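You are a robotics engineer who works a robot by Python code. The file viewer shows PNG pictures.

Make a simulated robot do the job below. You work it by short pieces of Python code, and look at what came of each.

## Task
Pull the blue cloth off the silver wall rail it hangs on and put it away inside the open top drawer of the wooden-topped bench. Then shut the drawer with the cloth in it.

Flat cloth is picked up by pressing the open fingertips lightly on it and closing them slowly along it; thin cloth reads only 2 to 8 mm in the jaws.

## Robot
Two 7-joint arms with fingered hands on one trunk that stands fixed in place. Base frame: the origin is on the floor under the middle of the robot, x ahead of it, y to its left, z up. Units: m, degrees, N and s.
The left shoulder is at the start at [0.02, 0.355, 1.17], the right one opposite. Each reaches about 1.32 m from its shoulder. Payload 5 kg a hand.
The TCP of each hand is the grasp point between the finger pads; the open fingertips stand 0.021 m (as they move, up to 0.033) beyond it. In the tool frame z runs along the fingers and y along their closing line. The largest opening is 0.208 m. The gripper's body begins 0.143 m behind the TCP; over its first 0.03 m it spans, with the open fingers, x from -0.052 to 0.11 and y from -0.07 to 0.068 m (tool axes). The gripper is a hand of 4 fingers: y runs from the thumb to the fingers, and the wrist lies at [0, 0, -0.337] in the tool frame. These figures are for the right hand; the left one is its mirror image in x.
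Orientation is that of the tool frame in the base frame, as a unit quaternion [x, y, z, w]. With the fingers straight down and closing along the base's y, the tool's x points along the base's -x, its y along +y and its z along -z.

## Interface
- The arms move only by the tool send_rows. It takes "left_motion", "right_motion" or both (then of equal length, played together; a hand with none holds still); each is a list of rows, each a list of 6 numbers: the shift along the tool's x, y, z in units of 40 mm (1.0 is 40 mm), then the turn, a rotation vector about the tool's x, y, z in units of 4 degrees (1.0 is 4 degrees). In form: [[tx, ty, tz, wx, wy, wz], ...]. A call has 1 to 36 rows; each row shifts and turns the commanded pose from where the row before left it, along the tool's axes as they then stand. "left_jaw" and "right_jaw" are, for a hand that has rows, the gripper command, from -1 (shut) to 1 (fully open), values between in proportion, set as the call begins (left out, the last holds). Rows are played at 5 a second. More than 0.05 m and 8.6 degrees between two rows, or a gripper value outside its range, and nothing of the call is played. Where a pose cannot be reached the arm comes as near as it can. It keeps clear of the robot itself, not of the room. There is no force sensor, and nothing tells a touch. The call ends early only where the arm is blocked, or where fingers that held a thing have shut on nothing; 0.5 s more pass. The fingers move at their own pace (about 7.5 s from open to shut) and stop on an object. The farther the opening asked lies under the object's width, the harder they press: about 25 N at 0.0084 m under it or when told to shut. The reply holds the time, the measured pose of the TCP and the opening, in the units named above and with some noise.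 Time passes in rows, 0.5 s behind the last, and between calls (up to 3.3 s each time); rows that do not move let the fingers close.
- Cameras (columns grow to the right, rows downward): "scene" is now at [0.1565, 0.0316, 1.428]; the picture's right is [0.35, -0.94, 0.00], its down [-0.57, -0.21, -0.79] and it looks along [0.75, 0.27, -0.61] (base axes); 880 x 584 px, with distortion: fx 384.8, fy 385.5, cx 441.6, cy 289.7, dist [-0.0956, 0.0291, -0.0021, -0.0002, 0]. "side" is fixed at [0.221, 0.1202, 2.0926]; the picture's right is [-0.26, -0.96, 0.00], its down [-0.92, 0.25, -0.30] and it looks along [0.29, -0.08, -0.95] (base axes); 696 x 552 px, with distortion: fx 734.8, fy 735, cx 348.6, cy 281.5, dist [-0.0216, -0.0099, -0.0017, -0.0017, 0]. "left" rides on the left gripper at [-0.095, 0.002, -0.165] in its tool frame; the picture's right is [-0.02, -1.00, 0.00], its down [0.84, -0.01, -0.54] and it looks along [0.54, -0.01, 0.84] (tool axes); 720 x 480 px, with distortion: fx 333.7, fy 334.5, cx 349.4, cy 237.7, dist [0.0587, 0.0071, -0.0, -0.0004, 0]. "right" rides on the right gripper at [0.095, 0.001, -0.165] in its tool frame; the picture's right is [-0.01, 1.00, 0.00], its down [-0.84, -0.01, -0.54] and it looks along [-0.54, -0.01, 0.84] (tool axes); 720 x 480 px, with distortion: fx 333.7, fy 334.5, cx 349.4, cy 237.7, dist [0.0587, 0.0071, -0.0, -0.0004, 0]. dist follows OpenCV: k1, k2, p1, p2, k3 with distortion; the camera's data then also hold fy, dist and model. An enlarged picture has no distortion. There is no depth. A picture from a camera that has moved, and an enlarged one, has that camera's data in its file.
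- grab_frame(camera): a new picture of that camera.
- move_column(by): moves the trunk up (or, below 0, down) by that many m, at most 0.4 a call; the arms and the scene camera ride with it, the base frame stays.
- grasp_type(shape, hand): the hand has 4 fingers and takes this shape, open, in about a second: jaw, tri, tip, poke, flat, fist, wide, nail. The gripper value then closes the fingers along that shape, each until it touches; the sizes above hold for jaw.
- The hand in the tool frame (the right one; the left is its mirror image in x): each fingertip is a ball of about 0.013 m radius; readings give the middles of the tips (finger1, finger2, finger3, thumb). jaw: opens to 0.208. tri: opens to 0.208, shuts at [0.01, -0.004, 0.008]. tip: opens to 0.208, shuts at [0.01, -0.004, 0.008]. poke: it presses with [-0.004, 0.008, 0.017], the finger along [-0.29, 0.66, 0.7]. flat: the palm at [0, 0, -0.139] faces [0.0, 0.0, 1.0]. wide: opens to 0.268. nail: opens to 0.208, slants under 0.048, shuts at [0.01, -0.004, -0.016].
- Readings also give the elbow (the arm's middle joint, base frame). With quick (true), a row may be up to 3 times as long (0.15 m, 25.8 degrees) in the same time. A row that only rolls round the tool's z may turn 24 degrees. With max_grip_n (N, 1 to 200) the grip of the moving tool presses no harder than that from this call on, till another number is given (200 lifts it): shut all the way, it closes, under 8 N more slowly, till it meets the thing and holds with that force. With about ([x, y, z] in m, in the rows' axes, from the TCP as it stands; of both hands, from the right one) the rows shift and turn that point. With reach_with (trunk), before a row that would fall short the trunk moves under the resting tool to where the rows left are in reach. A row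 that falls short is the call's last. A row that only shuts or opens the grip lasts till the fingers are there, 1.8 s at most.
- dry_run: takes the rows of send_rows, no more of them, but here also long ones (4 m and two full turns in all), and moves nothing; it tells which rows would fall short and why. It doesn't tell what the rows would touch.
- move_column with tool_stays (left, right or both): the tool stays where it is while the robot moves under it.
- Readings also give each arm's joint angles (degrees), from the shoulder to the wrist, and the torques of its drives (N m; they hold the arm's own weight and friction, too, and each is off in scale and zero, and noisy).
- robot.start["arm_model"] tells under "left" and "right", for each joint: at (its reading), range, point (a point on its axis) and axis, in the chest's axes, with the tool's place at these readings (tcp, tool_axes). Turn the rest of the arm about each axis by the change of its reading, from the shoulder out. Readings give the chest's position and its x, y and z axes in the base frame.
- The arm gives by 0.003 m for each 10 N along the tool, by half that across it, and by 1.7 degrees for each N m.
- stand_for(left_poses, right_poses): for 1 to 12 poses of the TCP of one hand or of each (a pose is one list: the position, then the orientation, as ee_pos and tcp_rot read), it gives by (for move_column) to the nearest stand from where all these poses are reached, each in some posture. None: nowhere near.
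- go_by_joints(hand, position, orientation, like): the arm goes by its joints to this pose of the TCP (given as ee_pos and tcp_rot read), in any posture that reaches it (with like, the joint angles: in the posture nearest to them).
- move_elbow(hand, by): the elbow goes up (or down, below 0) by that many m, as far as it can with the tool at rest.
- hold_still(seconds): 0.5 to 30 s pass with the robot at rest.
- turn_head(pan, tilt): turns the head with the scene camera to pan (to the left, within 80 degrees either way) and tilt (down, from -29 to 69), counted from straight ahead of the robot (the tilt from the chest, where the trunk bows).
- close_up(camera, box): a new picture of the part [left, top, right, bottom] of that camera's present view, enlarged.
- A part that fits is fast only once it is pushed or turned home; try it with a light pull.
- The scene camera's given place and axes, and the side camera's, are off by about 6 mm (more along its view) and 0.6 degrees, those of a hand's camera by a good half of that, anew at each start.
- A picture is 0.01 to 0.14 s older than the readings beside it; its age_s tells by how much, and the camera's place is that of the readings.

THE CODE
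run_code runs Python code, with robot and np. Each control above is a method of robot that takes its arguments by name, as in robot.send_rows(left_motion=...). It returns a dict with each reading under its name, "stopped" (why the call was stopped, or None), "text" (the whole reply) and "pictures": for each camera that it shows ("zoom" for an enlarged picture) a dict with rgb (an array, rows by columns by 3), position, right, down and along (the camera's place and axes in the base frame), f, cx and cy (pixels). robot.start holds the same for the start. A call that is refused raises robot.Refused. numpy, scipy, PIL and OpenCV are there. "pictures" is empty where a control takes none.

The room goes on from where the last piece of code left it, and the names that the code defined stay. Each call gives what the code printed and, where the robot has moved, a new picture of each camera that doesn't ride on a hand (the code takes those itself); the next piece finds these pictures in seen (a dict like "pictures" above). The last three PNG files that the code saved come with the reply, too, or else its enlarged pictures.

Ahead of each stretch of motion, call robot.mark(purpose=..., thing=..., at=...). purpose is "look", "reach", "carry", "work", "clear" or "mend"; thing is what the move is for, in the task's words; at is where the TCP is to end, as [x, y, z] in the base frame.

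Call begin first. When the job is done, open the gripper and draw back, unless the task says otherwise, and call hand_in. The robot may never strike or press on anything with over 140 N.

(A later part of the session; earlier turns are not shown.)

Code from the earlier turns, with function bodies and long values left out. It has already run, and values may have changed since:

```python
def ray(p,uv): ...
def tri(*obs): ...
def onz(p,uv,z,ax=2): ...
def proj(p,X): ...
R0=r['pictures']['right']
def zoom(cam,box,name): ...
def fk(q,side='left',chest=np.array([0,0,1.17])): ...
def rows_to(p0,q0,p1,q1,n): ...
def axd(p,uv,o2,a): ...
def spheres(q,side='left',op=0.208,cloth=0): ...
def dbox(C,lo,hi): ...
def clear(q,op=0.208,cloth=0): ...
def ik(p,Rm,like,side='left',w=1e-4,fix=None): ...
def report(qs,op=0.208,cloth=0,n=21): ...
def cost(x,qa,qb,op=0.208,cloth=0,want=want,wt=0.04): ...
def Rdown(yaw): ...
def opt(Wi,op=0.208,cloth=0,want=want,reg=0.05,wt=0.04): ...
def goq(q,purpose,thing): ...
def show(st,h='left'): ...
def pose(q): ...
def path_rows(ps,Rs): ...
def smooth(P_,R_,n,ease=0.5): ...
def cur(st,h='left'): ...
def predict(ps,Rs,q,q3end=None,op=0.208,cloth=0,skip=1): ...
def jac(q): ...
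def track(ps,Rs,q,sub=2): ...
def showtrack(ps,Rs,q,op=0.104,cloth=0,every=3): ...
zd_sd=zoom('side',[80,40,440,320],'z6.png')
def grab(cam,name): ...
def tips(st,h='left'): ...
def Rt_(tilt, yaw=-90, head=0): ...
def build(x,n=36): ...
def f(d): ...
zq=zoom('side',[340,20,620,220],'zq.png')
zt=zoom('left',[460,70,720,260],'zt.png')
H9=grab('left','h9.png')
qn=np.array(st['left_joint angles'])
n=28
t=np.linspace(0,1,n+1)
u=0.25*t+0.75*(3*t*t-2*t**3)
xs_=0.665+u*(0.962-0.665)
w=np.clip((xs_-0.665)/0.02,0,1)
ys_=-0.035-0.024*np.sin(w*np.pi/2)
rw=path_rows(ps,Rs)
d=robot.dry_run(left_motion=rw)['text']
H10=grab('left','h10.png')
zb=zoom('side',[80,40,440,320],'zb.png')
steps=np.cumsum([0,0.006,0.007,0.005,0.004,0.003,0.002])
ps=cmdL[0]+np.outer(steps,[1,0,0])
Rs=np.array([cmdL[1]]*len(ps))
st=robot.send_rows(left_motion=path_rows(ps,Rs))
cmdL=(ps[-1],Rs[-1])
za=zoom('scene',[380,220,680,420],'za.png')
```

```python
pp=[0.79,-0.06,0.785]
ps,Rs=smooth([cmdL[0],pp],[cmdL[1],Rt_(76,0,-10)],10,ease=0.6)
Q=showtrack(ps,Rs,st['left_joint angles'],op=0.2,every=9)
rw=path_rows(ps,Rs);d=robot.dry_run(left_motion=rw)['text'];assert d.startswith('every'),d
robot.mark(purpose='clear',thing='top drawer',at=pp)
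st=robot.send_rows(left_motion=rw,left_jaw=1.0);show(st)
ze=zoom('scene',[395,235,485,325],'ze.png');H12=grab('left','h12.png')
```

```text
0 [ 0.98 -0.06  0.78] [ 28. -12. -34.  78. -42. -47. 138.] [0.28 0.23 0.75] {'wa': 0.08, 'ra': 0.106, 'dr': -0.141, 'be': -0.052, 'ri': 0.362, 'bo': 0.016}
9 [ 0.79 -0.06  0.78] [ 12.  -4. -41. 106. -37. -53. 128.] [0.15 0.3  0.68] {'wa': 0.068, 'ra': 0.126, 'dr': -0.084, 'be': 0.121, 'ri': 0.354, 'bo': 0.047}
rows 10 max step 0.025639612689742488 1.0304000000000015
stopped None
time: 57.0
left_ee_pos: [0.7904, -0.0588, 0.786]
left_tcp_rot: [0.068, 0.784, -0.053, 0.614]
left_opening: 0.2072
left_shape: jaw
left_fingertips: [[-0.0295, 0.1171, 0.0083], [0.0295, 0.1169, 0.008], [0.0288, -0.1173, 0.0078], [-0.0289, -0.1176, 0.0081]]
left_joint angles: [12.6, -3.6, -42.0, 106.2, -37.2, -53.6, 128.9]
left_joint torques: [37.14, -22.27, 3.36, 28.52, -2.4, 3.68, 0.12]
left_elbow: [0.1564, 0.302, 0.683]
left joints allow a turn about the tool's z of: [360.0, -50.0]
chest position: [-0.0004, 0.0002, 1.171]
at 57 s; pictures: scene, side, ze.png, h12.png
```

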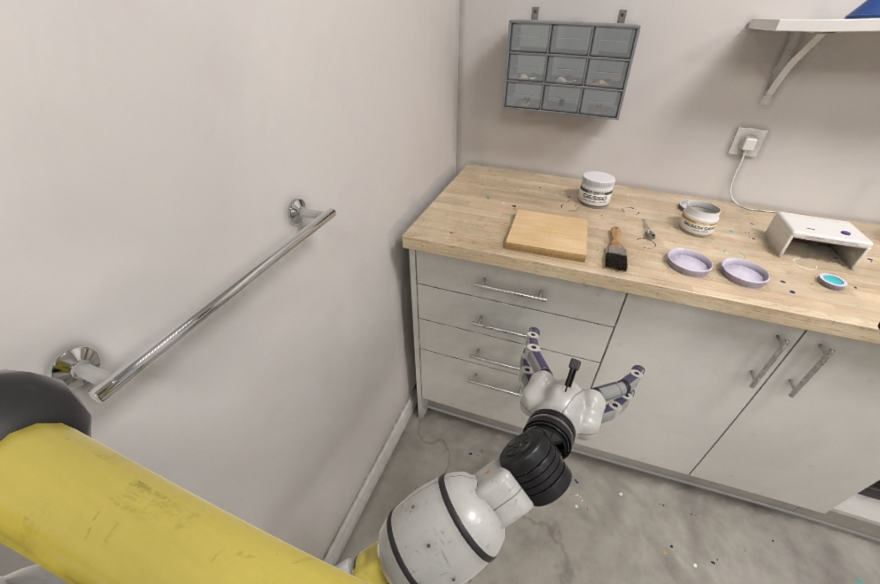

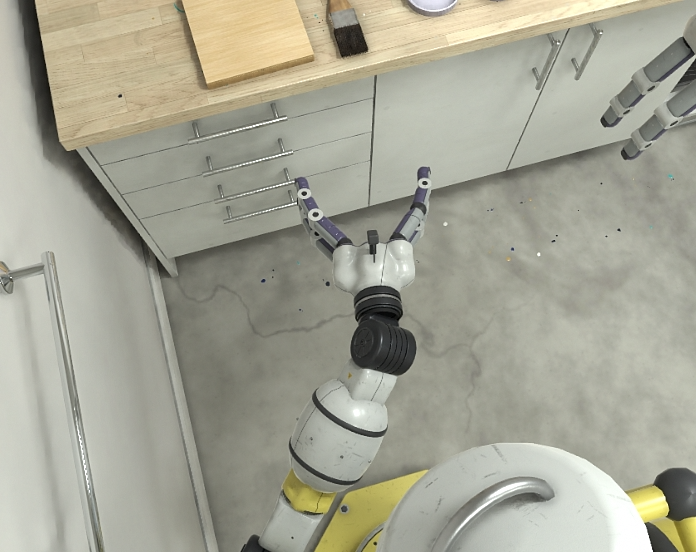

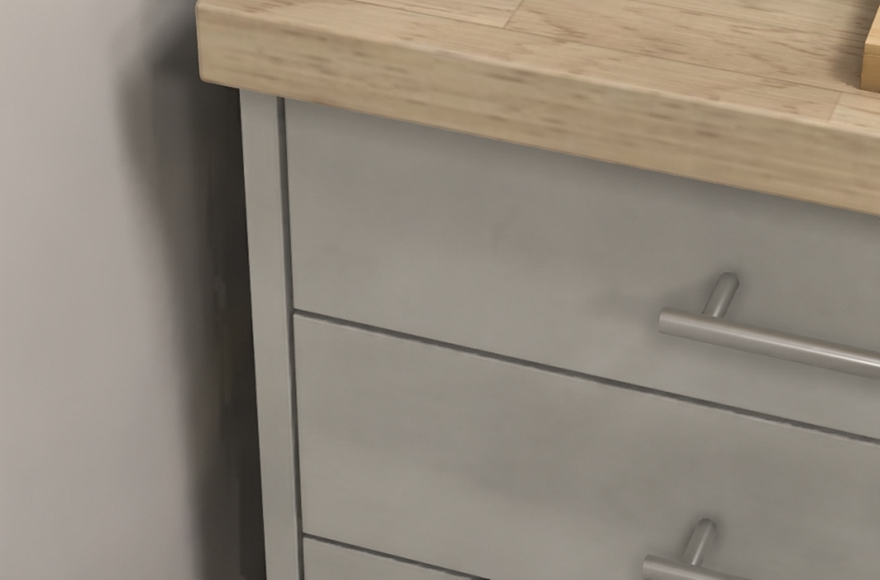

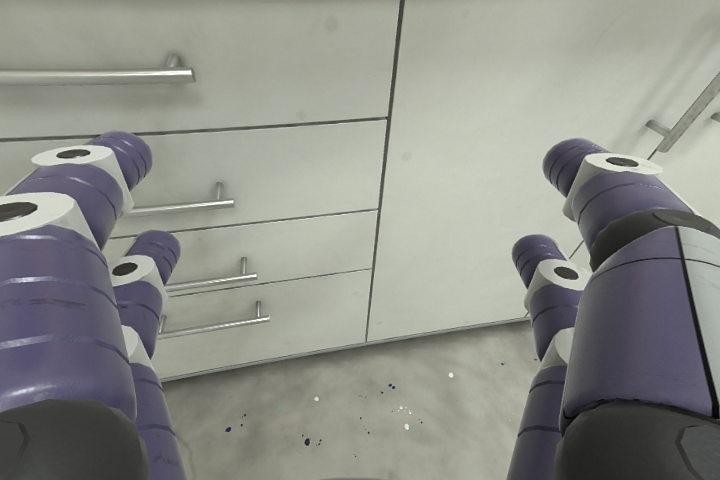

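Request:
hand_in()

```text
Handed in.
```

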